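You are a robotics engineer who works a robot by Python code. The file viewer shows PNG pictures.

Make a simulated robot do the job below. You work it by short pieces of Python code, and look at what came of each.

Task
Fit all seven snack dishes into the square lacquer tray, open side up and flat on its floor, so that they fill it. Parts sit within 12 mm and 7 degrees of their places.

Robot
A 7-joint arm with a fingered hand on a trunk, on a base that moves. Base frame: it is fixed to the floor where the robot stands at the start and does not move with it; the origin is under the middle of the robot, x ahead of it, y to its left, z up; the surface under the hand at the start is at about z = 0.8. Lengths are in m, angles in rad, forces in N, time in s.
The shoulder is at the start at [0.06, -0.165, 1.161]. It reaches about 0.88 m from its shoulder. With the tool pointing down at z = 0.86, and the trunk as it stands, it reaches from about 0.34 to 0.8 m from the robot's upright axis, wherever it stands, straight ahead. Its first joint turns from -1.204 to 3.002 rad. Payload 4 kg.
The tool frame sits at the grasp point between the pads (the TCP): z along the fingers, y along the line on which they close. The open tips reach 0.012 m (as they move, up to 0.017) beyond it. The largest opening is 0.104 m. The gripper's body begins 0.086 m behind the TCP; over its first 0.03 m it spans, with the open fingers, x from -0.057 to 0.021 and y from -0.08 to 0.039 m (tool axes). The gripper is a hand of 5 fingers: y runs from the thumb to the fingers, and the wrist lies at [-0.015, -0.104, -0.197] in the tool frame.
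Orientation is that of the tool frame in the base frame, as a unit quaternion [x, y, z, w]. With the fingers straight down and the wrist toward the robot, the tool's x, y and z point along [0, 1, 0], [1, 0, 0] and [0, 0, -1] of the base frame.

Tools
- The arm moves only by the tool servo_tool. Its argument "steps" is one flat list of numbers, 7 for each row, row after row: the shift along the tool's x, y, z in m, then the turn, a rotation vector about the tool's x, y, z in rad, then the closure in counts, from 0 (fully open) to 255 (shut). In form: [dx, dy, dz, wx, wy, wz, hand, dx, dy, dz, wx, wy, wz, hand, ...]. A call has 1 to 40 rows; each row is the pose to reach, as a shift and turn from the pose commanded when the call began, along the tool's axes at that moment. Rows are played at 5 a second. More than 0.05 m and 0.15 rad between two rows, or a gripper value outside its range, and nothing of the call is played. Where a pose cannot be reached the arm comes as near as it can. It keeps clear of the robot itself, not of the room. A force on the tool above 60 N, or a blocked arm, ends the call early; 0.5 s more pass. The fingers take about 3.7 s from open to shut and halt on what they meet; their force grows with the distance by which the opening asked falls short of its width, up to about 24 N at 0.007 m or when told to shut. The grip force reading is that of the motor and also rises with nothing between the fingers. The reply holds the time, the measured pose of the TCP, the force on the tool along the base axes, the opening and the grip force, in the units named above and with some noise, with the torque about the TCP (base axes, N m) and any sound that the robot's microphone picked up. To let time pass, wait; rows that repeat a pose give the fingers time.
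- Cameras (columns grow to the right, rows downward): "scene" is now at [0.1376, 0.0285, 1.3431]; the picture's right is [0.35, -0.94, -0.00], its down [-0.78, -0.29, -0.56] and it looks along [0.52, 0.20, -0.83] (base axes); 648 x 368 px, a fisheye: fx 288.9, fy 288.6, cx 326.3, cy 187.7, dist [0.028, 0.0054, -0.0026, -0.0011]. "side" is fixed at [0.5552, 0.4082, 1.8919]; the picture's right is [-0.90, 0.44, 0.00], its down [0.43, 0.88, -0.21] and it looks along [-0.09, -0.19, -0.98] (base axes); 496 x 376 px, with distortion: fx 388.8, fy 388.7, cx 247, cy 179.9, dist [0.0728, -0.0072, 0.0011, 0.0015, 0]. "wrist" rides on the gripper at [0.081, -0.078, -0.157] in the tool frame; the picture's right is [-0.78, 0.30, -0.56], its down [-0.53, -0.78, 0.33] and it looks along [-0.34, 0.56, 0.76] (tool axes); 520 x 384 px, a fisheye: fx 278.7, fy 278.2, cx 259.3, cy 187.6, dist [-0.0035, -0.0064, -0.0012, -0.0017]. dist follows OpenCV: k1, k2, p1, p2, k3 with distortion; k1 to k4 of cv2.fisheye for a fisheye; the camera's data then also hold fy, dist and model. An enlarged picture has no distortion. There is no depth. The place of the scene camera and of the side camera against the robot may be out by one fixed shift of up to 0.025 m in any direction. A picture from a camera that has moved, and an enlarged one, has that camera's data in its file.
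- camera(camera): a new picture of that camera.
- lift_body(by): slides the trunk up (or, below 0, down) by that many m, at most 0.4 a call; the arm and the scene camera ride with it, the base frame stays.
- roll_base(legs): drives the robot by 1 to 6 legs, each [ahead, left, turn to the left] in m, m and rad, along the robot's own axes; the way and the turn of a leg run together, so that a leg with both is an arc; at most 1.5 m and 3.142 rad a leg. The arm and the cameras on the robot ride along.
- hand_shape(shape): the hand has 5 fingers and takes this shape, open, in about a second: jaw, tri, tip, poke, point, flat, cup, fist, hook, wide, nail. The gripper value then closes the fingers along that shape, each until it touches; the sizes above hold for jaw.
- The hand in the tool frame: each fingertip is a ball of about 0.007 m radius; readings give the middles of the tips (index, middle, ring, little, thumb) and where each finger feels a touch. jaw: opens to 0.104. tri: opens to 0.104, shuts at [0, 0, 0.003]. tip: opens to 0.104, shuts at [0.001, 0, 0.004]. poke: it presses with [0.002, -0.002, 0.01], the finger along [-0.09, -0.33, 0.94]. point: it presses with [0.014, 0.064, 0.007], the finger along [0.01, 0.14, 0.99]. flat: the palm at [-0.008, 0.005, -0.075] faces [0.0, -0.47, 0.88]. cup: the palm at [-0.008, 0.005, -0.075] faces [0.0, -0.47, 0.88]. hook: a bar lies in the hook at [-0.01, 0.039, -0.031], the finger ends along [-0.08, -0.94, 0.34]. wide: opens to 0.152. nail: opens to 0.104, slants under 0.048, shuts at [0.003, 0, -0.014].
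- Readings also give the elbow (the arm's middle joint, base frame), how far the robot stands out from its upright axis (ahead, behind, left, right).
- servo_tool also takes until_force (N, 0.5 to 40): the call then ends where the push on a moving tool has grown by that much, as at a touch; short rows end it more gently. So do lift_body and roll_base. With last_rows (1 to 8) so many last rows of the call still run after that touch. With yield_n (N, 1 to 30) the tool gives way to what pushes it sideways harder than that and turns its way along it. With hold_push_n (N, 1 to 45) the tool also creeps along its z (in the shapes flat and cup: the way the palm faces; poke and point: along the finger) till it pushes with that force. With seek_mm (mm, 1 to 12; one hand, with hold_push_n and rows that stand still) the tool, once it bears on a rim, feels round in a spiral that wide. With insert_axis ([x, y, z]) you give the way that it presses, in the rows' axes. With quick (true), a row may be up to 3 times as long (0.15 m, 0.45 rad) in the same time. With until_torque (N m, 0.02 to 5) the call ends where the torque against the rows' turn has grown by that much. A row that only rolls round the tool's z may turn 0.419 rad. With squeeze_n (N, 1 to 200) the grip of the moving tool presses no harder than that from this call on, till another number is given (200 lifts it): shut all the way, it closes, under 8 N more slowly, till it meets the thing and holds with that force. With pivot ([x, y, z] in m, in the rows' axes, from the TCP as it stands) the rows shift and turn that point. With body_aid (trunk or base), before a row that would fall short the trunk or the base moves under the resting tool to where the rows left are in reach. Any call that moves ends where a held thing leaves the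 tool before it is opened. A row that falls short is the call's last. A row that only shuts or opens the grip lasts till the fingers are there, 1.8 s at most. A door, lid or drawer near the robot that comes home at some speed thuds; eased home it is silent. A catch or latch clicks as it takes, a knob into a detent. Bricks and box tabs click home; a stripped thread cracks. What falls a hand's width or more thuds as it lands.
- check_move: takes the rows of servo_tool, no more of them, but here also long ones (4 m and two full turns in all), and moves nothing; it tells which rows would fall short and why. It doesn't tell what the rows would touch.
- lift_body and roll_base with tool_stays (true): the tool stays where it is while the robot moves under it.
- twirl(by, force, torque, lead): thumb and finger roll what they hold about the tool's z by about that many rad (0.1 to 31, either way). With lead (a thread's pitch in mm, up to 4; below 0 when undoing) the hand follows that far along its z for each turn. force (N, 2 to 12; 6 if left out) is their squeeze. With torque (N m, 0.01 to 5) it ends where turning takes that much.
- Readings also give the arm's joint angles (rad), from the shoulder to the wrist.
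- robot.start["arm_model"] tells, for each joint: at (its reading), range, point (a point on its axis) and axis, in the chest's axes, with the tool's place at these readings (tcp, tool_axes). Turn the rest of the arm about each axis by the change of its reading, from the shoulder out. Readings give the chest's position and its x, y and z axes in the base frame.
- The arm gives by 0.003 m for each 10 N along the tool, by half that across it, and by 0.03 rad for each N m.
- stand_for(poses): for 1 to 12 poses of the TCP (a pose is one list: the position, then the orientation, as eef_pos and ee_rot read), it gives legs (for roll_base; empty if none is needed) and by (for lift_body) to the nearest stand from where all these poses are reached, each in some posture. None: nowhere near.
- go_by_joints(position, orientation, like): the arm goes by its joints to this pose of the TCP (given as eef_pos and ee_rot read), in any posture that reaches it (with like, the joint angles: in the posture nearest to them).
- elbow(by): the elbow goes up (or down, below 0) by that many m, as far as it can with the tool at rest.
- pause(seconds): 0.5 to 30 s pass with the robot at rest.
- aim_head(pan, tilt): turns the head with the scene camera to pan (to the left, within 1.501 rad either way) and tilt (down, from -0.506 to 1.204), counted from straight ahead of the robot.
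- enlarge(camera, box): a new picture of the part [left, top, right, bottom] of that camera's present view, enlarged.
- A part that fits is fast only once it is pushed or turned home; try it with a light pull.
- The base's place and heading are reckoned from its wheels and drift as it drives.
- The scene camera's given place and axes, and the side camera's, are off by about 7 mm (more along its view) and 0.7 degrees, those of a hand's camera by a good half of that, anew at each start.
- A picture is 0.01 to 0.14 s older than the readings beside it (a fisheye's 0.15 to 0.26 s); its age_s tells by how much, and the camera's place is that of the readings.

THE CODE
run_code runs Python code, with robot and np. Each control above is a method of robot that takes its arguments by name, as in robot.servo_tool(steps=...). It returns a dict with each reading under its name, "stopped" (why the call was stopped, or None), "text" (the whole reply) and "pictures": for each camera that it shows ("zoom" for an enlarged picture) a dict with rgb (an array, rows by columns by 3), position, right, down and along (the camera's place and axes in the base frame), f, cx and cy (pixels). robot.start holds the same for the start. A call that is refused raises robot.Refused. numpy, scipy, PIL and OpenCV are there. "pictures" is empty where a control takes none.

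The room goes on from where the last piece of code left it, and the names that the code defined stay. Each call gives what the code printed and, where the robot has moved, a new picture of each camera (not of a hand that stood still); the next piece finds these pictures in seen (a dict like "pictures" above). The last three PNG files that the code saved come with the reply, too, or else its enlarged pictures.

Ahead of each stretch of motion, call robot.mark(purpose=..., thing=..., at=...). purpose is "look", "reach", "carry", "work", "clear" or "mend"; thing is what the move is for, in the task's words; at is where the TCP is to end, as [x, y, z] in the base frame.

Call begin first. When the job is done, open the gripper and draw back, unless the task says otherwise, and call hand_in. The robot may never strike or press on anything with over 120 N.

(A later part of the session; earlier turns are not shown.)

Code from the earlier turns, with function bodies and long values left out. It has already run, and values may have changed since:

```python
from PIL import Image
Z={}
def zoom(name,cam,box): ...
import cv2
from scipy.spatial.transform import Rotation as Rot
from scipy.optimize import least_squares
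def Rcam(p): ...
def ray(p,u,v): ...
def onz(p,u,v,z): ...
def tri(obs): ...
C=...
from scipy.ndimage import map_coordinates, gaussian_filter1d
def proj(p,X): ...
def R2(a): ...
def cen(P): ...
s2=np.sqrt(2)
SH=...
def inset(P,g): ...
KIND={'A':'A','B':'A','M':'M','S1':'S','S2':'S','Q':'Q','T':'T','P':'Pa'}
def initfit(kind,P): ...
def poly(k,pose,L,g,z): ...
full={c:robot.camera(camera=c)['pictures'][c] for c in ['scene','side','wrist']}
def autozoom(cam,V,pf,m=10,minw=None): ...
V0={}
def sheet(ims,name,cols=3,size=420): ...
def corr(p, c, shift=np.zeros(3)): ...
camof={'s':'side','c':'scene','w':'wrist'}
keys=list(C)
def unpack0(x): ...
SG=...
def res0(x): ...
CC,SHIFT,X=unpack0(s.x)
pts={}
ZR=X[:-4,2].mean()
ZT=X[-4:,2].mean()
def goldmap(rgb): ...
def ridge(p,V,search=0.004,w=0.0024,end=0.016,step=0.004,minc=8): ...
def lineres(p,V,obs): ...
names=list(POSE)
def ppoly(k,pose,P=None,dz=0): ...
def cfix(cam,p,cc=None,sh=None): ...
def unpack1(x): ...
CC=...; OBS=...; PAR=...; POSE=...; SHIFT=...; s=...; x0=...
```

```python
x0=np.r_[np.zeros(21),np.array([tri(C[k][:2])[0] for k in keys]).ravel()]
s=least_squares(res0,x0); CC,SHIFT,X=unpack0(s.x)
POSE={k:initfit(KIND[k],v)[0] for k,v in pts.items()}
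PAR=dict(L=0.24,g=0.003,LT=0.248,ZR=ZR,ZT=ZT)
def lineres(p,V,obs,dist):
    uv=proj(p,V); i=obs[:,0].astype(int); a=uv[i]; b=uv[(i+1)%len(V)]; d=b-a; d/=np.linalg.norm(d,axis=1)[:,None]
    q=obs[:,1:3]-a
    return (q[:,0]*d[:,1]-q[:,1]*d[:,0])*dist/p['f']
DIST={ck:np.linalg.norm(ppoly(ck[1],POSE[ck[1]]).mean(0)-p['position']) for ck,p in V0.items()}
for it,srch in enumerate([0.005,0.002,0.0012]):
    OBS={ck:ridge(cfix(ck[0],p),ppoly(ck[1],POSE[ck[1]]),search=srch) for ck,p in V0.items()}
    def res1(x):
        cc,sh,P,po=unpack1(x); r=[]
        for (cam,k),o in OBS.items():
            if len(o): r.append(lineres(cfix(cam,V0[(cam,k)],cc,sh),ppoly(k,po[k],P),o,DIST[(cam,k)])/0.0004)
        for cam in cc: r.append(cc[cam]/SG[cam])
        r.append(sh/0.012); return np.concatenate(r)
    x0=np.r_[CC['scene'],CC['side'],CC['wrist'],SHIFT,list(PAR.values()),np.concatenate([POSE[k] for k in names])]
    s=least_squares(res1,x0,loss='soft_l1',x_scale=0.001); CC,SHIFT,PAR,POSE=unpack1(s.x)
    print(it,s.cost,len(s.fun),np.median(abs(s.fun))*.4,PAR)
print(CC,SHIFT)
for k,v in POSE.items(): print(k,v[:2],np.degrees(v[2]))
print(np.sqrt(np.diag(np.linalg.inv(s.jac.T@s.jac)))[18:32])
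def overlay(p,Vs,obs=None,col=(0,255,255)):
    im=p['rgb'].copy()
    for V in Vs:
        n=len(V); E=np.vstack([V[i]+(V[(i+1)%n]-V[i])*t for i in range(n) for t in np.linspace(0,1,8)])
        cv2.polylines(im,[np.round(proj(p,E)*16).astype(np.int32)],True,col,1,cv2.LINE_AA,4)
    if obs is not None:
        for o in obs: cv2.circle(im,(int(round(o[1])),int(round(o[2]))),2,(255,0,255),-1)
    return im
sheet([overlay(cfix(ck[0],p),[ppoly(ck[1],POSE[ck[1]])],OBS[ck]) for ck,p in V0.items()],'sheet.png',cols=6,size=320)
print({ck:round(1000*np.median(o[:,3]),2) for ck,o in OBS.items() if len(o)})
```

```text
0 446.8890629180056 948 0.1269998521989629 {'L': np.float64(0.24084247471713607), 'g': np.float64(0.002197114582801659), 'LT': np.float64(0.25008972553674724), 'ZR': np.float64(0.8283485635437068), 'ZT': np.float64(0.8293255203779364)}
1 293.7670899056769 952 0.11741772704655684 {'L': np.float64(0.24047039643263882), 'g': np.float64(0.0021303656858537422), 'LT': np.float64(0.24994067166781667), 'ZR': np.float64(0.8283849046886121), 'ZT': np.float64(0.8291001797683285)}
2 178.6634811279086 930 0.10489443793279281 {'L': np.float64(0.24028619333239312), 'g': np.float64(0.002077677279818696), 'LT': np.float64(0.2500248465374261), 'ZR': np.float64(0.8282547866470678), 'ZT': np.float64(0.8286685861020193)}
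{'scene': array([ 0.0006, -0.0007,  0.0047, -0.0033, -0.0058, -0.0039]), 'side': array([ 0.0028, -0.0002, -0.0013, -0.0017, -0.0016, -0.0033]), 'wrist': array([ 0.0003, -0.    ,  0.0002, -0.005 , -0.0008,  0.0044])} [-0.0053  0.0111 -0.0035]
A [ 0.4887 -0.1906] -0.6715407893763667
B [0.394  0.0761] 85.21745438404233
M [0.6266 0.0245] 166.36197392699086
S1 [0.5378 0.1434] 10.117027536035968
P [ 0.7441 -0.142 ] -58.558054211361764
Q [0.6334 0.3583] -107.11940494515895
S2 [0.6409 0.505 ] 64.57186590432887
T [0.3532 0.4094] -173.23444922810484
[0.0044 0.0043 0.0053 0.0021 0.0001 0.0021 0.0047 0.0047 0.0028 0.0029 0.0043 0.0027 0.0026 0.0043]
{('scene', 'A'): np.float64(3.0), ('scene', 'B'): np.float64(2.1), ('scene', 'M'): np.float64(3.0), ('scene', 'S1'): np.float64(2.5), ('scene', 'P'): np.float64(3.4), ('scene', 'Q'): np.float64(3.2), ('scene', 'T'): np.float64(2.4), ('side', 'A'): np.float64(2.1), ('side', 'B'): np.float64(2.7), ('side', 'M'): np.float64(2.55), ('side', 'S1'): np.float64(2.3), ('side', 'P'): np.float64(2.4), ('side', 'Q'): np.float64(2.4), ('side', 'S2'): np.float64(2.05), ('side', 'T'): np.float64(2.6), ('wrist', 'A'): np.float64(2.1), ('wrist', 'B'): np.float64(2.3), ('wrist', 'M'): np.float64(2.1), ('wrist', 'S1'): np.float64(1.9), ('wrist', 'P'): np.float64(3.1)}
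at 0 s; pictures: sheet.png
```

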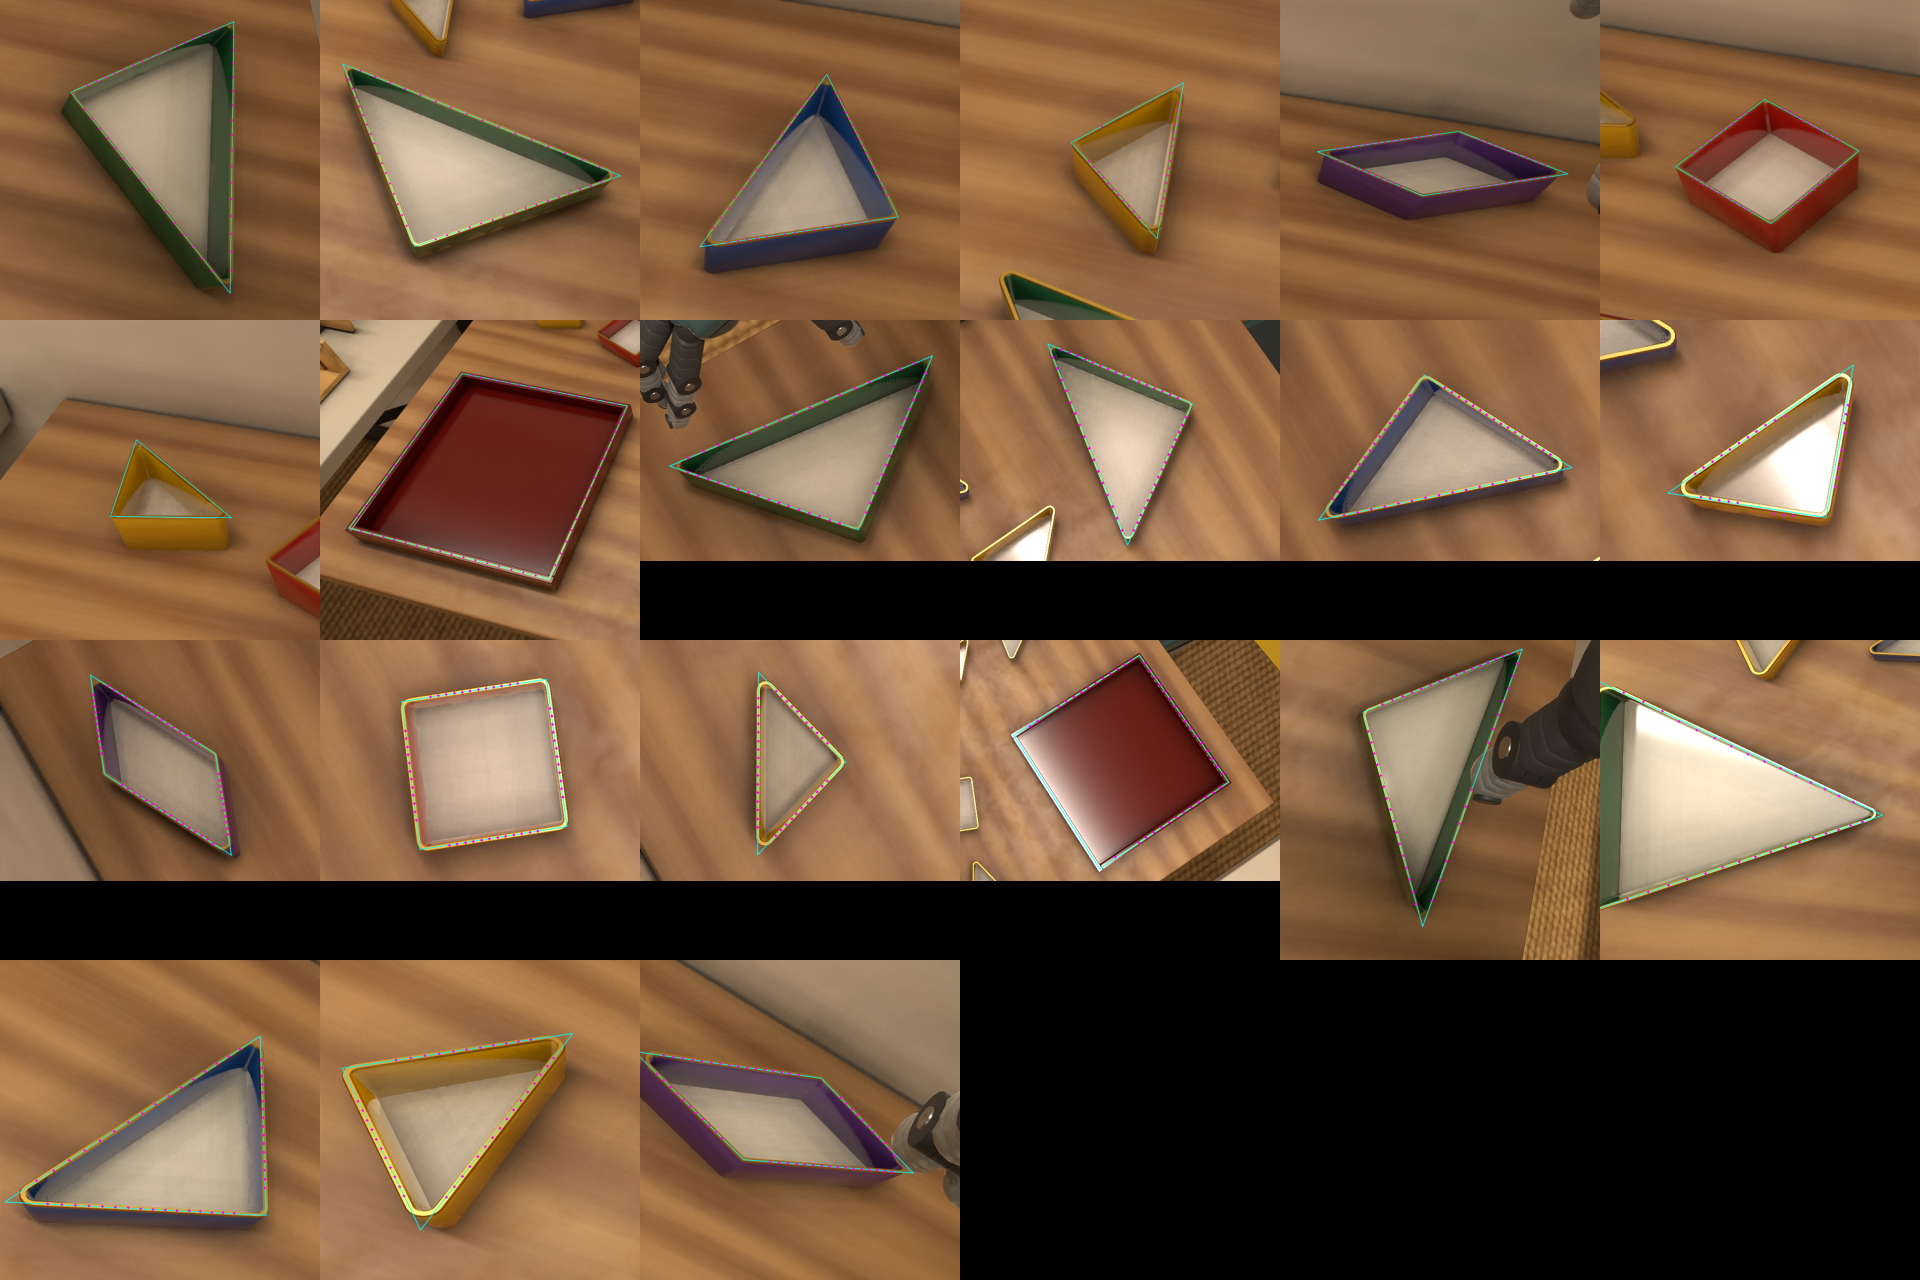

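```python
def zc(n): return cfix(camof[n[0]],Z[n])
def toloc(k,X): return R2(-POSE[k][2])@(X[:2]-POSE[k][:2])
zt=PAR['ZT']
for n,uv in [('c_tc1',(289,416)),('c_tc1',(297,436)),('c_tc1',(303,456)),('c_tc2',(355,292)),('c_tc2',(373,284)),('c_tc2',(391,277))]:
    print(n,uv,toloc('T',onz(zc(n),*uv,zt)))
def height(n,top,bot,ztop):
    P=onz(zc(n),*top,ztop); o,d=ray(zc(n),*bot)
    t=((P-o)[:2]@d[:2])/(d[:2]@d[:2]); Q=o+t*d; return ztop-Q[2],np.linalg.norm((Q-P)[:2])
print('tray out',height('c_tc2',(391,277),(404,338),zt),height('c_tc1',(303,456),(332,492),zt))
print('tray floor line',height('c_tc2',(391,277),(402,326),zt), height('c_tray',(294,151),(300,166),zt))
print('Q',height('c_small',(446,432),(455,469),PAR['ZR']),height('c_tc2',(414,31),(428,93),PAR['ZR']),'inside',height('c_small',(439,276),(445,316),PAR['ZR']))
print('P',height('w_par',(160,279),(140,293),PAR['ZR']),height('c_far',(472,303),(459,323),PAR['ZR']))
ps=cfix('side',full['side'])
for uv in [(54,91),(403,256),(222,0),(225,375)]: print('table',onz(ps,*uv,0.80))
for uv in [(439,259),(265,375),(495,340)]: print('table2',onz(ps,*uv,0.80))
for uv in [(290,90),(325,75),(367,138),(343,164)]: print('base',onz(ps,*uv,0.2))
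def rect(p,c,half,z,res=0.0002,ang=0):
    n=int(2*half/res); g=(np.arange(n)-n/2+.5)*res
    U,Vv=np.meshgrid(g,g); loc=np.c_[-Vv.ravel(),-U.ravel()]@R2(ang).T+c
    uv=proj(p,np.c_[loc,np.full(n*n,z)]).astype(np.float32)
    return cv2.remap(p['rgb'],uv[:,0].reshape(n,n),uv[:,1].reshape(n,n),cv2.INTER_CUBIC)
p=cfix('scene',V0[('scene','Q')])
im=overlay(p,[poly('Q',POSE['Q'],PAR['L'],0.0007,PAR['ZR']-0.028)])
Image.fromarray(cv2.resize(im[150:560,120:530],None,fx=2.4,fy=2.4,interpolation=cv2.INTER_CUBIC)).save('a.png')
Image.fromarray(cv2.resize(V0[('wrist','S1')]['rgb'],None,fx=2,fy=2,interpolation=cv2.INTER_CUBIC)).save('b.png')
Image.fromarray(cv2.resize(V0[('side','S2')]['rgb'],None,fx=2.4,fy=2.4,interpolation=cv2.INTER_CUBIC)).save('c.png')
```

```text
c_tc1 (289, 416) [0.1213 0.1223]
c_tc1 (297, 436) [0.1251 0.126 ]
c_tc1 (303, 456) [0.1291 0.1292]
c_tc2 (355, 292) [-0.1208  0.1211]
c_tc2 (373, 284) [-0.1247  0.125 ]
c_tc2 (391, 277) [-0.1282  0.1289]
tray out (np.float64(0.026544481040204237), np.float64(7.97231397715005e-05)) (np.float64(0.024275588691143657), np.float64(2.4282452029603394e-05))
tray floor line (np.float64(0.021231277465707854), np.float64(8.772096451035729e-05)) (np.float64(0.017840546641341715), np.float64(0.00229964095135144))
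Q (np.float64(0.024356947265436246), np.float64(0.0010598638272076948)) (np.float64(0.02590388990043868), np.float64(0.0008077459056577654)) inside (np.float64(0.02532095792515343), np.float64(0.0003588891905660547))
P (np.float64(0.024833629204618735), np.float64(0.0010069236324573502)) (np.float64(0.024251235204364563), np.float64(0.00013487953017682214))
table [ 0.843  -0.2821  0.8   ]
table [0.1582 0.5838 0.8   ]
table [ 0.2654 -0.3439  0.8   ]
table [0.7186 0.6422 0.8   ]
table2 [0.0767 0.6307 0.8   ]
table2 [0.627  0.6865 0.8   ]
table2 [0.0614 0.8584 0.8   ]
base [ 0.0239 -0.2043  0.2   ]
base [-0.1564 -0.199   0.2   ]
base [-0.1805  0.1557  0.2   ]
base [-0.0261  0.2152  0.2   ]
at 0 s; pictures: a.png, b.png, c.png
```

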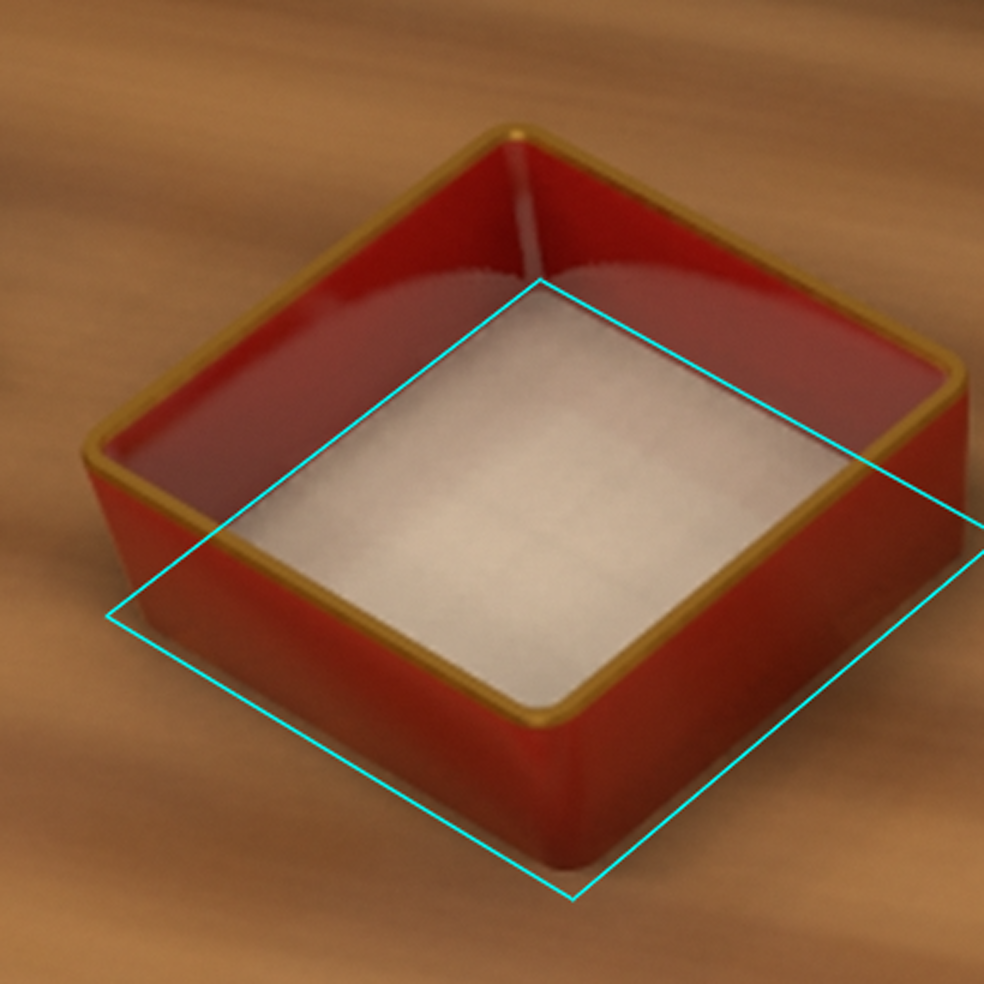

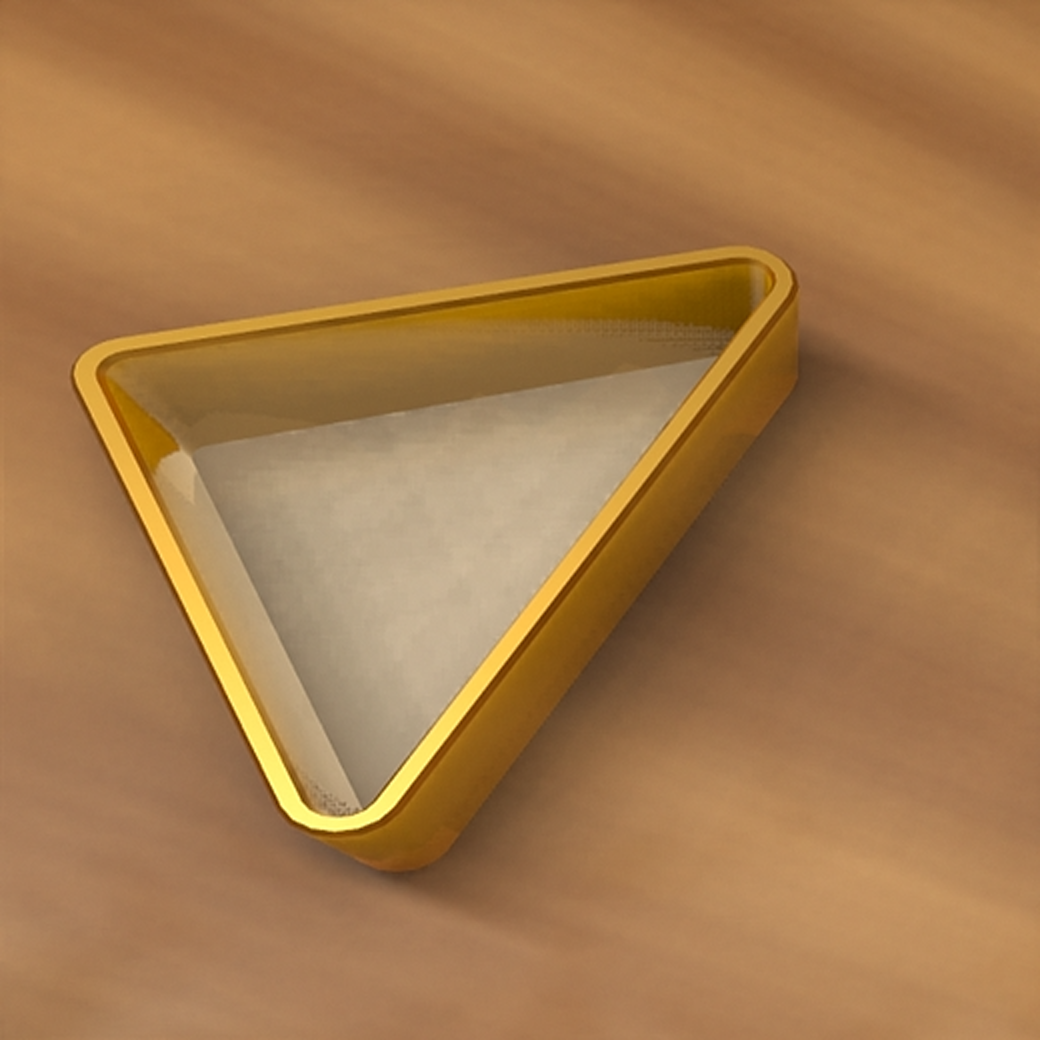

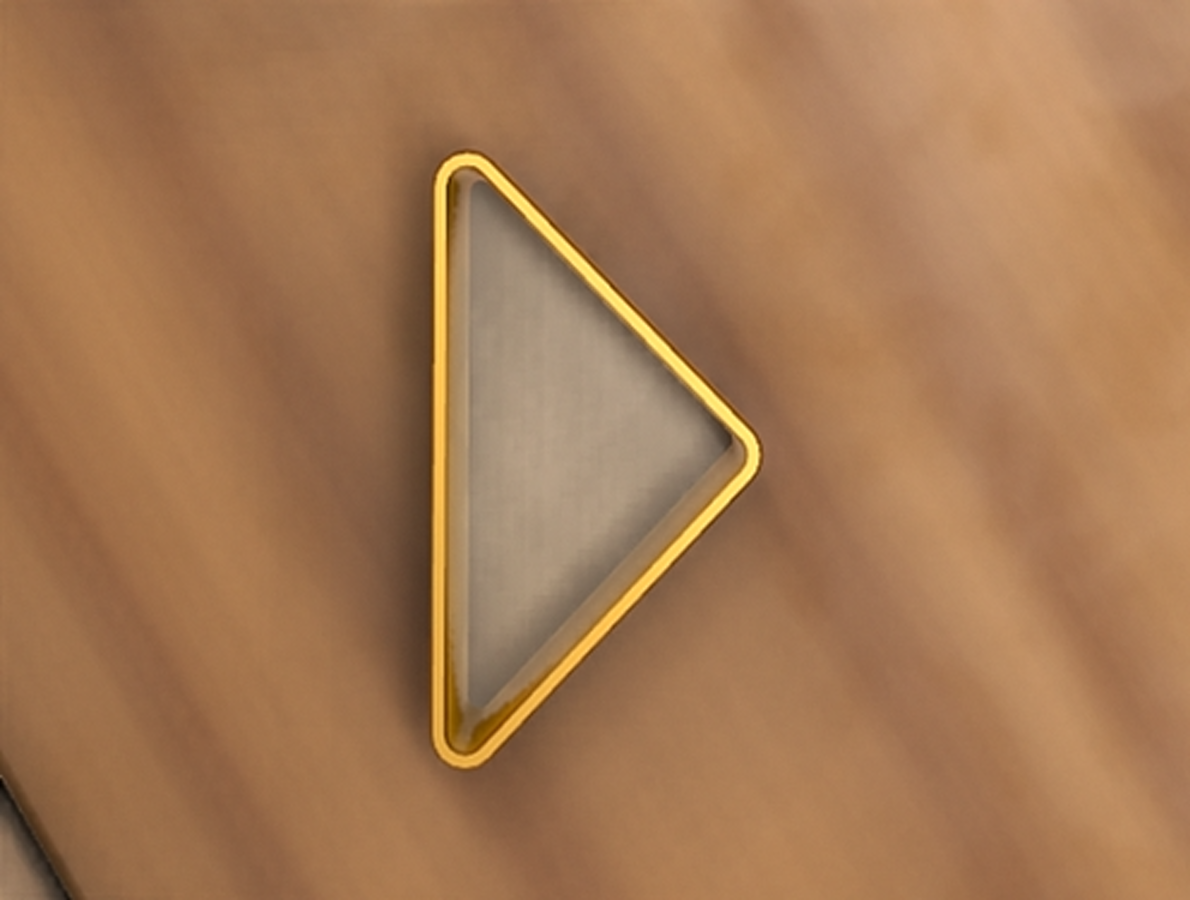

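```python
AM=robot.start['arm_model']; Q0=np.array(AM['at']); RNG=np.array(AM['range']); PT=np.array(AM['point']); AX=np.array(AM['axis']); AX/=np.linalg.norm(AX,axis=1)[:,None]
T0=np.array(AM['tcp']); RT0=np.array(AM['tool_axes']).T
def rodr(a,t):
    K=np.array([[0,-a[2],a[1]],[a[2],0,-a[0]],[-a[1],a[0],0]]); return np.eye(3)+np.sin(t)*K+(1-np.cos(t))*K@K
def fk(q):
    R=np.eye(3);t=np.zeros(3);el=None
    for i in range(7):
        if i==3: el=R@PT[3]+t
        Ri=rodr(AX[i],q[i]-Q0[i]); t=t+R@(PT[i]-Ri@PT[i]); R=R@Ri
    return R@T0+t,R@RT0,el
def Rpsi(psi):
    y=np.array([np.cos(psi),np.sin(psi),0]);z=np.array([0,0,-1.]);return np.c_[np.cross(y,z),y,z]
def ik(P,R,q0=None):
    mid=RNG.mean(1);hw=(RNG[:,1]-RNG[:,0])/2
    def f(q):
        p,r,e=fk(q); return np.r_[(p-P)*100,Rot.from_matrix(r@R.T).as_rotvec()*30,0.3*((q-mid)/hw)**3]
    s=least_squares(f,np.clip(Q0 if q0 is None else q0,RNG[:,0]+.02,RNG[:,1]-.02),bounds=(RNG[:,0],RNG[:,1]),max_nfev=40)
    err=np.linalg.norm(s.fun[:6]); m=np.minimum(s.x-RNG[:,0],RNG[:,1]-s.x).min()
    return s.x,(m if err<0.1 else -err)
# tray frame: X ahead, Y left
POSE['T'][2]=(POSE['T'][2]+np.pi/4)%(np.pi/2)-np.pi/4
LAY={'A':(0,-1/3,0),'B':(1/3,0,90),'M':(-1/3,1/3,45),'P':(-3/8,-1/8,-90),'S1':(-1/6,0,-90),'Q':(0,1/4,-135),'S2':(1/4,5/12,180)}
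def slot(k,off=(0,0),T=None):
    T=POSE['T'] if T is None else T; a=LAY[k]
    return np.r_[T[:2]+R2(T[2])@(np.array(a[:2])*PAR['L']+off),T[2]+np.radians(a[2])]
# grasp: edge index, fraction along it, thumb inside?
GR={'A':(1,2/3,True),'B':(1,2/3,False),'M':(0,.5,True),'P':(2,.35,True),'S1':(2,.42,True),'Q':(3,.5,True),'S2':(0,.5,True)}
POSE['Q'][2]=np.radians(-107.119)
def grasp(k,pose,gr=None):
    e,f,ti=gr or GR[k]; V=ppoly(k,pose)[:,:2]; a,b=V[e],V[(e+1)%len(V)]; d=(b-a)/np.linalg.norm(b-a)
    n=np.array([d[1],-d[0]])*(1 if ti else -1); return a+(b-a)*f,np.arctan2(n[1],n[0])
for k in LAY:
    g,p=grasp(k,POSE[k]); g2,p2=grasp(k,slot(k)); print(k,g,round(np.degrees(p)),'->',g2,round(np.degrees(p2)))
im=overlay(cfix('side',V0[('side','T')]),[ppoly(k,slot(k)) for k in LAY]); Image.fromarray(im).save('a.png')
def tochest(P,R,b):
    Rb=Rot.from_euler('z',b[2]).as_matrix(); return Rb.T@(P-[b[0],b[1],1.161+b[3]]),Rb.T@R
import time; t0=time.time()
for b in [(0,.3,0.1,0.0),(0,.3,0.1,0.12),(0,.3,0.1,0.2),(-.02,.36,0.1,.12),(0,.25,.4,.12)]:
    out=[]
    for k in LAY:
        for po in (POSE[k],slot(k)):
            g,p=grasp(k,po); out.append(round(min(ik(*tochest(np.r_[g,z],Rpsi(p),b))[1] for z in (.82,.89)),2))
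    print(b,[float(o) for o in out],round(time.time()-t0))
pc=cfix('scene',full['scene'])
for z in (0.15,0.25,0.35): print([onz(pc,*uv,z) for uv in [(300,340),(330,343),(370,358)]],[onz(ps,*uv,z) for uv in [(325,75),(367,138)]])
```

```text
A [ 0.5276 -0.1522] 44 -> [0.3962 0.3729] 52
B [0.3586 0.1176] -50 -> [0.3897 0.4524] -38
M [0.6328 0.05  ] 76 -> [0.2848 0.4633] -38
P [ 0.7624 -0.1182] 31 -> [0.2937 0.383 ] 7
S1 [0.5126 0.1531] 145 -> [0.3246 0.4293] 52
Q [0.6453 0.3969] 73 -> [0.3711 0.5008] 52
S2 [0.6571 0.4973] -25 -> [0.3989 0.5337] 97
(0, 0.3, 0.1, 0.0) [0.76, 0.23, -1.6, 0.24, 0.63, 0.01, -3.74, 0.04, 0.33, 0.15, 0.7, 0.43, 0.18, 0.63] 1
(0, 0.3, 0.1, 0.12) [0.83, 0.4, 0.09, 0.07, 0.57, 0.03, -6.71, 0.23, 0.43, 0.32, 0.55, 0.59, -1.01, 0.57] 3
(0, 0.3, 0.1, 0.2) [0.54, 0.58, 0.29, 0.11, -1.43, 0.13, -9.64, 0.42, 0.47, 0.51, -0.8, 0.62, -4.05, 0.5] 4
(-0.02, 0.36, 0.1, 0.12) [0.31, 0.39, 0.19, 0.12, -1.48, 0.12, -10.47, 0.13, 0.35, 0.27, 0.6, 0.5, 0.17, 0.71] 5
(0, 0.25, 0.4, 0.12) [0.82, 0.32, 0.04, 0.12, 0.8, 0.0, -2.94, 0.15, 0.53, 0.29, 0.87, 0.55, 0.28, 0.75] 7
[array([0.17  , 0.1707, 0.15  ]), array([0.2019, 0.0574, 0.15  ]), array([ 0.1969, -0.1095,  0.15  ])] [array([-0.1772, -0.2174,  0.15  ]), array([-0.2021,  0.1479,  0.15  ])]
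[array([0.1671, 0.1597, 0.25  ]), array([0.1963, 0.056 , 0.25  ]), array([ 0.1917, -0.0969,  0.25  ])] [array([-0.1356, -0.1807,  0.25  ]), array([-0.159 ,  0.1635,  0.25  ])]
[array([0.1642, 0.1487, 0.35  ]), array([0.1907, 0.0545, 0.35  ]), array([ 0.1865, -0.0843,  0.35  ])] [array([-0.0939, -0.144 ,  0.35  ]), array([-0.1159,  0.1792,  0.35  ])]
at 0 s; pictures: a.png
```

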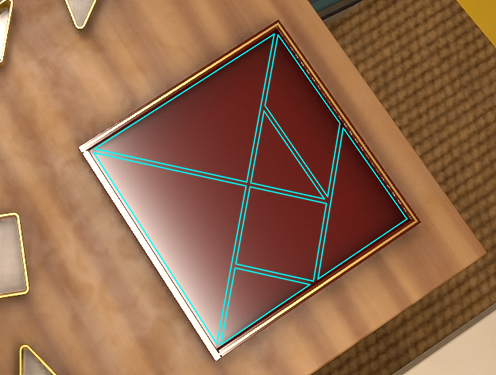

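```python
import itertools, warnings
warnings.filterwarnings('ignore')
S_=PT[1]; W0=PT[5]; WT=RT0.T@(W0-T0)
q4s=np.linspace(RNG[3,0],RNG[3,1],300); w4=np.array([PT[3]+rodr(AX[3],q-Q0[3])@(W0-PT[3])-S_ for q in q4s]); d4=np.linalg.norm(w4,axis=1); i0=np.argmax(d4)
def orth(a,b,c):
    b=b-a*(a@b);b/=np.linalg.norm(b);c=c-b*(b@c);c/=np.linalg.norm(c);return a,b,c
def dec(R,a,b,c):
    # R = Ra(t1) Rb(t2) Rc(t3); both solutions
    a,b,c=orth(a,b,c); v=R@c; ph=np.arctan2(a@np.cross(b,c),a@c); ac=np.arccos(np.clip(v@a,-1,1)); out=[]
    for t2 in (ph+ac,ph-ac):
        u=np.cos(t2)[:,None]*c+np.sin(t2)[:,None]*np.cross(b,c)
        t1=np.arctan2(np.cross(u,v)@a,(u*v).sum(1)-(u@a)*(v@a))
        w=np.einsum('nji,j->ni',R,a); u2=np.cos(t2)[:,None]*a-np.sin(t2)[:,None]*np.cross(b,a)
        t3=np.arctan2(np.cross(w,u2)@c,(w*u2).sum(1)-(w@c)*(u2@c)); out.append(np.c_[t1,t2,t3])
    return out
wrap=lambda a:(a+np.pi)%(2*np.pi)-np.pi
phis=np.linspace(-np.pi,np.pi,72,endpoint=False)
def aik(P,R,zmin=-0.25):
    W=P+R@WT-S_; d=np.linalg.norm(W)
    if d>d4[i0] or d<d4[-1]: return None,-1
    q4=np.interp(-d,-d4[i0:],q4s[i0:]); R4=rodr(AX[3],q4-Q0[3]); w=PT[3]+R4@(W0-PT[3])-S_
    ax=np.cross(w,W); Ra=rodr(ax/np.linalg.norm(ax),np.arctan2(np.linalg.norm(ax),w@W))
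    Ru=Rot.from_rotvec(phis[:,None]*W/d).as_matrix()@Ra; Rw=np.transpose(Ru@R4,(0,2,1))@R@RT0.T
    el=Ru@(PT[3]-S_)+S_; best=(None,-1)
    for A in dec(Ru,*AX[:3]):
        for B in dec(Rw,*AX[4:]):
            q=wrap(np.c_[A+Q0[:3],np.full(72,q4),B+Q0[4:]]); m=np.minimum(q-RNG[:,0],RNG[:,1]-q).min(1)
            m[(q[:,5]>0)|(el[:,2]<zmin)|((el[:,1]>-0.17)&(el[:,0]<0.22))|(q[:,1]>1.5)]=-1
            j=np.argmax(m)
            if m[j]>best[1]: best=(q[j],m[j])
    Wc=W+S_
    if Wc[0]<0.2 and abs(Wc[1])<0.3: return best[0],min(best[1],(Wc[0]-0.17)*10)
    return best
def marg(g,p,b): return min(aik(*tochest(np.r_[g,z],Rpsi(p),b),zmin=-0.2-b[3])[1] for z in (.82,.88))
def slotr(k,rot):
    T=POSE['T'].copy();T[2]+=rot*np.pi/2;return slot(k,T=T)
# neighbours of each slot edge
NB={'A':{0:['W'],1:['B'],2:['S1','P']},'B':{0:['W'],1:['Q','S2'],2:['A']},'M':{0:['P','Q'],1:['W'],2:['W']},
'P':{0:['W'],1:['A'],2:['S1'],3:['M']},'S1':{0:['P'],1:['A'],2:['Q']},'Q':{0:['M'],1:['S1'],2:['B'],3:['S2']},'S2':{0:['W'],1:['Q'],2:['B']}}
def frac(k,e): return {'P':[.35,.5,.35,.5],'Q':[.5]*4}.get(k,[.5,.62,.38])[e]
def options(b):
    res={}
    pm={(k,e,ti):marg(*grasp(k,POSE[k],(e,frac(k,e),ti)),b) for k in LAY for e in NB[k] for ti in (True,False)}
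    for rot in range(4):
        for sl in LAY:
            for e in NB[sl]:
                for ti in (True,False):
                    g2,p2=grasp(sl,slotr(sl,rot),(e,frac(sl,e),ti)); m2=marg(g2,p2,b)
                    for k in LAY:
                        if KIND[k]!=KIND[sl]: continue
                        for e1 in ({'Q':range(4),'P':[e,(e+2)%4]}.get(k,[e])):
                            p1=grasp(k,POSE[k],(e1,.5,ti))[1]; w=lambda a:round(np.degrees(wrap(a-1.2)+1.2))
                            res.setdefault((rot,sl,k),[]).append((min(m2,pm[(k,e1,ti)]),e,e1,ti,w(p1),w(p2)))
    return res
def plan(res,rot,sw1,sw2):
    asg={k:k for k in LAY}
    if sw1: asg['A'],asg['B']='B','A'
    if sw2: asg['S1'],asg['S2']='S2','S1'
    best={frozenset():(0,[])}
    for n in range(7):
        new={}
        for st,(c,seq) in best.items():
            for sl in LAY:
                if sl in st: continue
                for o in res[(rot,sl,asg[sl])]:
                    nb=NB[sl][o[1]]
                    if any(x in st for x in nb): continue
                    cc=c+(nb==['W'])*(1 if sl=='S2' else 2)+abs(o[4]-o[5])/180+(not o[3])*.3+20*max(0,0.4-o[0])**2+10*(o[0]<0.05)
                    s2_=st|{sl}
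                    if s2_ not in new or cc<new[s2_][0]: new[s2_]=(cc,seq+[(asg[sl],sl,round(float(o[0]),2))+o[1:]])
        best=new
    return list(best.values())[0]
t0=time.time(); ALL=[]
for by in (.12,.18,.24,.3):
    for bt in (0,.3):
        for h in (0,.08,.16):
            b=(0,by,bt,h); res=options(b)
            for rot in range(4):
                for sw in itertools.product((0,1),(0,1)): ALL.append((*plan(res,rot,*sw),b,rot))
ALL.sort(key=lambda a:a[0]); print(time.time()-t0)
for a in ALL[:10]: print(round(a[0],2),a[2:],a[1])
```

```text
15.765513896942139
4.51 ((0, 0.3, 0.3, 0.08), 2) [('M', 'M', 0.81, 0, 0, True, 76, 142), ('S2', 'S1', 0.36, 0, 0, True, -25, 7), ('P', 'P', 0.35, 1, 3, False, -14, -38), ('B', 'A', 0.45, 1, 1, True, 130, 232), ('A', 'B', 0.45, 1, 1, False, 224, 142), ('Q', 'Q', 0.48, 3, 3, True, 73, 232), ('S1', 'S2', 0.3, 0, 0, True, -80, -83)]
4.8 ((0, 0.3, 0.3, 0.16), 2) [('M', 'M', 0.59, 0, 0, True, 76, 142), ('P', 'P', 0.36, 1, 3, False, -14, -38), ('B', 'A', 0.42, 1, 1, True, 130, 232), ('A', 'B', 0.6, 1, 1, False, 224, 142), ('S2', 'S1', 0.4, 2, 2, False, 20, 52), ('Q', 'Q', 0.49, 3, 3, True, 73, 232), ('S1', 'S2', 0.28, 0, 0, True, -80, -83)]
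5.08 ((0, 0.3, 0.3, 0.08), 2) [('M', 'M', 0.81, 0, 0, True, 76, 142), ('S1', 'S1', 0.74, 1, 1, True, 55, 142), ('P', 'P', 0.35, 1, 3, False, -14, -38), ('B', 'A', 0.45, 1, 1, True, 130, 232), ('A', 'B', 0.45, 1, 1, False, 224, 142), ('Q', 'Q', 0.48, 3, 3, True, 73, 232), ('S2', 'S2', 0.3, 0, 0, True, -25, -83)]
5.28 ((0, 0.3, 0.3, 0), 2) [('M', 'M', 0.71, 0, 0, True, 76, 142), ('S2', 'S1', 0.25, 0, 0, True, -25, 7), ('P', 'P', 0.34, 1, 3, False, -14, -38), ('B', 'A', 0.43, 1, 1, True, 130, 232), ('A', 'B', 0.35, 1, 1, False, 224, 142), ('Q', 'Q', 0.32, 3, 0, True, 163, 232), ('S1', 'S2', 0.19, 0, 0, True, -80, -83)]
5.29 ((0, 0.24, 0.3, 0), 2) [('B', 'A', 0.32, 1, 1, True, 130, 232), ('M', 'M', 0.79, 0, 0, True, 76, 142), ('P', 'P', 0.39, 2, 0, False, 31, 7), ('A', 'B', 0.42, 1, 1, False, 224, 142), ('S1', 'S1', 0.42, 2, 2, True, 145, 232), ('Q', 'Q', 0.47, 3, 3, True, 73, 232), ('S2', 'S2', 0.27, 0, 0, True, -25, -83)]
5.46 ((0, 0.3, 0.3, 0), 2) [('M', 'M', 0.71, 0, 0, True, 76, 142), ('S1', 'S1', 0.64, 1, 1, True, 55, 142), ('P', 'P', 0.34, 1, 3, False, -14, -38), ('B', 'A', 0.43, 1, 1, True, 130, 232), ('A', 'B', 0.35, 1, 1, False, 224, 142), ('Q', 'Q', 0.32, 3, 0, True, 163, 232), ('S2', 'S2', 0.19, 0, 0, True, -25, -83)]
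5.47 ((0, 0.24, 0.3, 0), 2) [('M', 'M', 0.79, 0, 0, True, 76, 142), ('S2', 'S1', 0.27, 0, 0, True, -25, 7), ('P', 'P', 0.47, 1, 1, True, -14, 142), ('B', 'A', 0.32, 1, 1, True, 130, 232), ('A', 'B', 0.42, 1, 1, False, 224, 142), ('Q', 'Q', 0.47, 3, 3, True, 73, 232), ('S1', 'S2', 0.27, 0, 0, True, -80, -83)]
5.5 ((0, 0.3, 0.3, 0.16), 2) [('M', 'M', 0.59, 0, 0, True, 76, 142), ('S1', 'S1', 0.89, 1, 1, True, 55, 142), ('P', 'P', 0.36, 1, 3, False, -14, -38), ('B', 'A', 0.42, 1, 1, True, 130, 232), ('A', 'B', 0.6, 1, 1, False, 224, 142), ('Q', 'Q', 0.49, 3, 3, True, 73, 232), ('S2', 'S2', 0.22, 0, 0, True, -25, -83)]
5.51 ((0, 0.24, 0.3, 0.16), 2) [('M', 'M', 0.77, 0, 0, True, 76, 142), ('S2', 'S1', 0.46, 2, 2, False, 20, 52), ('Q', 'Q', 0.63, 2, 3, True, 73, 142), ('S1', 'S2', 0.55, 2, 2, True, 145, 142), ('A', 'B', 0.43, 2, 2, True, 134, 52), ('P', 'P', 0.22, 1, 3, False, -14, -38), ('B', 'A', 0.31, 0, 0, True, -5, 97)]
5.58 ((0, 0.24, 0.3, 0.08), 2) [('M', 'M', 0.86, 0, 0, True, 76, 142), ('P', 'P', 0.25, 1, 3, False, -14, -38), ('B', 'A', 0.31, 1, 1, True, 130, 232), ('A', 'B', 0.45, 1, 1, False, 224, 142), ('S2', 'S1', 0.33, 2, 2, False, 20, 52), ('Q', 'Q', 0.46, 3, 3, True, 73, 232), ('S1', 'S2', 0.27, 0, 0, True, -80, -83)]
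at 0 s; pictures: none, as the robot has not moved
```

```python
angs=np.arange(-90,271,15)
for b in [(-.03,.33,.12,.08),(-.03,.4,.12,.08),(-.03,.4,-.1,.08)]:
    print(b); print('     ',' '.join('%4d'%a for a in angs))
    locs={k:POSE[k][:2] for k in POSE}; locs.update(Tn=POSE['T'][:2]+[-.07,0],Tnl=POSE['T'][:2]+[-.07,.055],Tl=POSE['T'][:2]+[0,.1])
    for k,g in locs.items(): print('%5s'%k,' '.join(('%4.1f'%m if m>0 else '   .') for m in [marg(g,np.radians(a),b) for a in angs]))
print('P now',' '.join(('%4.1f'%m if m>0 else '   .') for m in [marg(POSE['P'][:2],np.radians(a),(0,0,0,0)) for a in angs]))
```

```text
(-0.03, 0.33, 0.12, 0.08)
       -90  -75  -60  -45  -30  -15    0   15   30   45   60   75   90  105  120  135  150  165  180  195  210  225  240  255  270
    A  0.6  0.8  1.0  1.0  1.0  1.0  1.0  1.0  0.9  0.7  0.4    .    .    .    .    .    .    .    .    .  0.5  0.6  0.5  0.6  0.6
    B  0.2  0.3  0.3  0.2  0.2  0.2  0.2  0.3  0.4  0.5  0.6  0.6  0.7  0.8  0.7  0.6  0.5  0.5  0.4  0.3  0.2  0.0    .  0.0  0.2
    M  0.5  0.6  0.7  0.8  1.0  1.1  1.1  1.2  1.0  0.9  0.6    .    .    .    .    .    .    .    .    .    .    .    .  0.5  0.5
   S1  0.4  0.4  0.5  0.6  0.7  0.6  0.6  0.7  0.8  0.8  1.0  1.0  0.8  0.7  0.6  0.5  0.4  0.3  0.2  0.2  0.1  0.0  0.1  0.2  0.4
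    P    .    .    .    .    .    .    .    .    .    .    .    .    .    .    .    .    .    .    .    .    .    .    .    .    .
    Q    .  0.3  0.4  0.6  0.7  0.7  0.8  0.9  0.9  0.9  0.9  0.8  0.5    .    .    .    .    .    .    .    .    .    .    .    .
   S2    .    .    .    .  0.1  0.3  0.4  0.4  0.5  0.5  0.4    .    .    .    .    .    .    .    .    .    .    .    .    .    .
    T  0.0    .  0.0  0.2  0.3  0.4  0.3  0.3  0.3  0.3  0.3  0.4  0.5  0.6  0.7  0.8  0.8  0.7  0.6  0.5  0.5  0.4  0.3  0.2  0.0
   Tn  0.2  0.1  0.0    .  0.1  0.3  0.2  0.2  0.1  0.1  0.2  0.2  0.3  0.4  0.5  0.5  0.6  0.7  0.7  0.6  0.5  0.5  0.4  0.4  0.2
  Tnl  0.2  0.1    .  0.0  0.2  0.3  0.3  0.3  0.2  0.2  0.3  0.3  0.4  0.5  0.6  0.6  0.7  0.7  0.6  0.5  0.4  0.3  0.3  0.2  0.2
   Tl    .    .  0.1  0.2  0.3  0.3  0.4  0.5  0.5  0.5  0.5  0.6  0.7  0.8  0.7  0.7  0.6  0.5  0.4  0.3  0.2  0.2  0.2  0.1    .
(-0.03, 0.4, 0.12, 0.08)
       -90  -75  -60  -45  -30  -15    0   15   30   45   60   75   90  105  120  135  150  165  180  195  210  225  240  255  270
    A  0.8  0.9  1.1  1.1  1.0  1.0  0.9  0.7  0.3    .    .    .    .    .    .    .    .    .    .    .    .  0.3  0.7  0.7  0.8
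    B  0.3  0.4  0.3  0.3  0.3  0.3  0.4  0.4  0.5  0.6  0.7  0.8  0.8  0.7  0.6  0.6  0.5  0.4  0.3  0.2  0.2  0.1  0.1  0.2  0.3
    M  0.6  0.7  0.8  0.9  1.1  1.2  1.1  1.0  0.8  0.6    .    .    .    .    .    .    .    .    .    .    .    .    .  0.5  0.6
   S1  0.4  0.5  0.5  0.7  0.7  0.7  0.7  0.8  0.8  0.9  1.1  0.9  0.8  0.6  0.5  0.4  0.3  0.2  0.3  0.3  0.2  0.1  0.2  0.3  0.4
    P    .    .    .    .    .    .    .    .    .    .    .    .    .    .    .    .    .    .    .    .    .    .    .    .    .
    Q  0.4  0.5  0.5  0.6  0.7  0.8  1.0  1.0  1.0  1.0  1.0  0.8  0.6    .    .    .    .    .    .    .    .    .    .    .  0.4
   S2    .    .    .  0.3  0.4  0.5  0.6  0.6  0.7  0.7  0.6  0.6    .    .    .    .    .    .    .    .    .    .    .    .    .
    T  0.1    .  0.0  0.2  0.3  0.2  0.2  0.2  0.2  0.2  0.3  0.3  0.4  0.5  0.6  0.7  0.8  0.7  0.6  0.5  0.5  0.4  0.3  0.2  0.1
   Tn  0.3  0.2  0.1  0.1  0.1  0.1  0.1  0.0  0.0  0.0  0.1  0.1  0.2  0.3  0.4  0.5  0.5  0.6  0.6  0.6  0.5  0.5  0.4  0.4  0.3
  Tnl  0.3  0.1  0.0    .  0.1  0.2  0.2  0.1  0.1  0.1  0.1  0.2  0.3  0.3  0.4  0.5  0.6  0.7  0.7  0.6  0.5  0.5  0.4  0.4  0.3
   Tl  0.0    .  0.0  0.2  0.3  0.4  0.4  0.4  0.3  0.3  0.4  0.4  0.5  0.6  0.7  0.8  0.8  0.7  0.6  0.5  0.4  0.4  0.3  0.2  0.0
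(-0.03, 0.4, -0.1, 0.08)
       -90  -75  -60  -45  -30  -15    0   15   30   45   60   75   90  105  120  135  150  165  180  195  210  225  240  255  270
    A  0.7  0.9  1.0  1.1  1.1  1.0  0.8  0.6    .    .    .    .    .    .    .    .    .    .    .    .    .    .  0.4  0.7  0.7
    B  0.4  0.4  0.4  0.4  0.4  0.4  0.4  0.5  0.6  0.7  0.8  0.9  0.8  0.7  0.6  0.5  0.5  0.4  0.3  0.1  0.0  0.0  0.1  0.2  0.4
    M  0.5  0.7  0.8  0.9  1.0  1.0  0.9  0.8  0.6    .    .    .    .    .    .    .    .    .    .    .    .    .    .    .  0.5
   S1  0.4  0.5  0.6  0.7  0.8  0.8  0.8  0.9  1.0  1.1  1.1  0.9  0.7  0.6  0.3    .    .    .    .    .  0.1  0.2  0.3  0.4  0.4
    P    .    .    .    .    .    .    .    .    .    .    .    .    .    .    .    .    .    .    .    .    .    .    .    .    .
    Q    .    .  0.3  0.4  0.5  0.6  0.7  0.7  0.7  0.7  0.6  0.4    .    .    .    .    .    .    .    .    .    .    .    .    .
   S2    .    .    .    .    .  0.2  0.3  0.3  0.3  0.3  0.2    .    .    .    .    .    .    .    .    .    .    .    .    .    .
    T    .    .  0.1  0.2  0.4  0.3  0.3  0.3  0.3  0.3  0.4  0.5  0.5  0.6  0.7  0.8  0.7  0.6  0.6  0.5  0.4  0.4  0.2  0.1    .
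   Tn  0.2  0.1    .  0.1  0.2  0.2  0.1  0.1  0.1  0.1  0.2  0.2  0.3  0.4  0.5  0.6  0.7  0.7  0.6  0.5  0.5  0.4  0.4  0.3  0.2
  Tnl  0.1  0.0    .  0.1  0.2  0.3  0.3  0.2  0.2  0.2  0.2  0.3  0.4  0.5  0.6  0.7  0.7  0.6  0.5  0.4  0.4  0.3  0.3  0.2  0.1
   Tl    .    .  0.1  0.2  0.3  0.3  0.4  0.5  0.4  0.5  0.5  0.6  0.7  0.7  0.7  0.6  0.5  0.4  0.3  0.3  0.2  0.2  0.1  0.0    .
P now    .    .  0.5  0.6  0.7  0.8  0.9  0.9  0.8  0.5    .    .    .    .    .    .    .    .    .    .    .    .    .    .    .
at 0 s; pictures: none, as the robot has not moved
```

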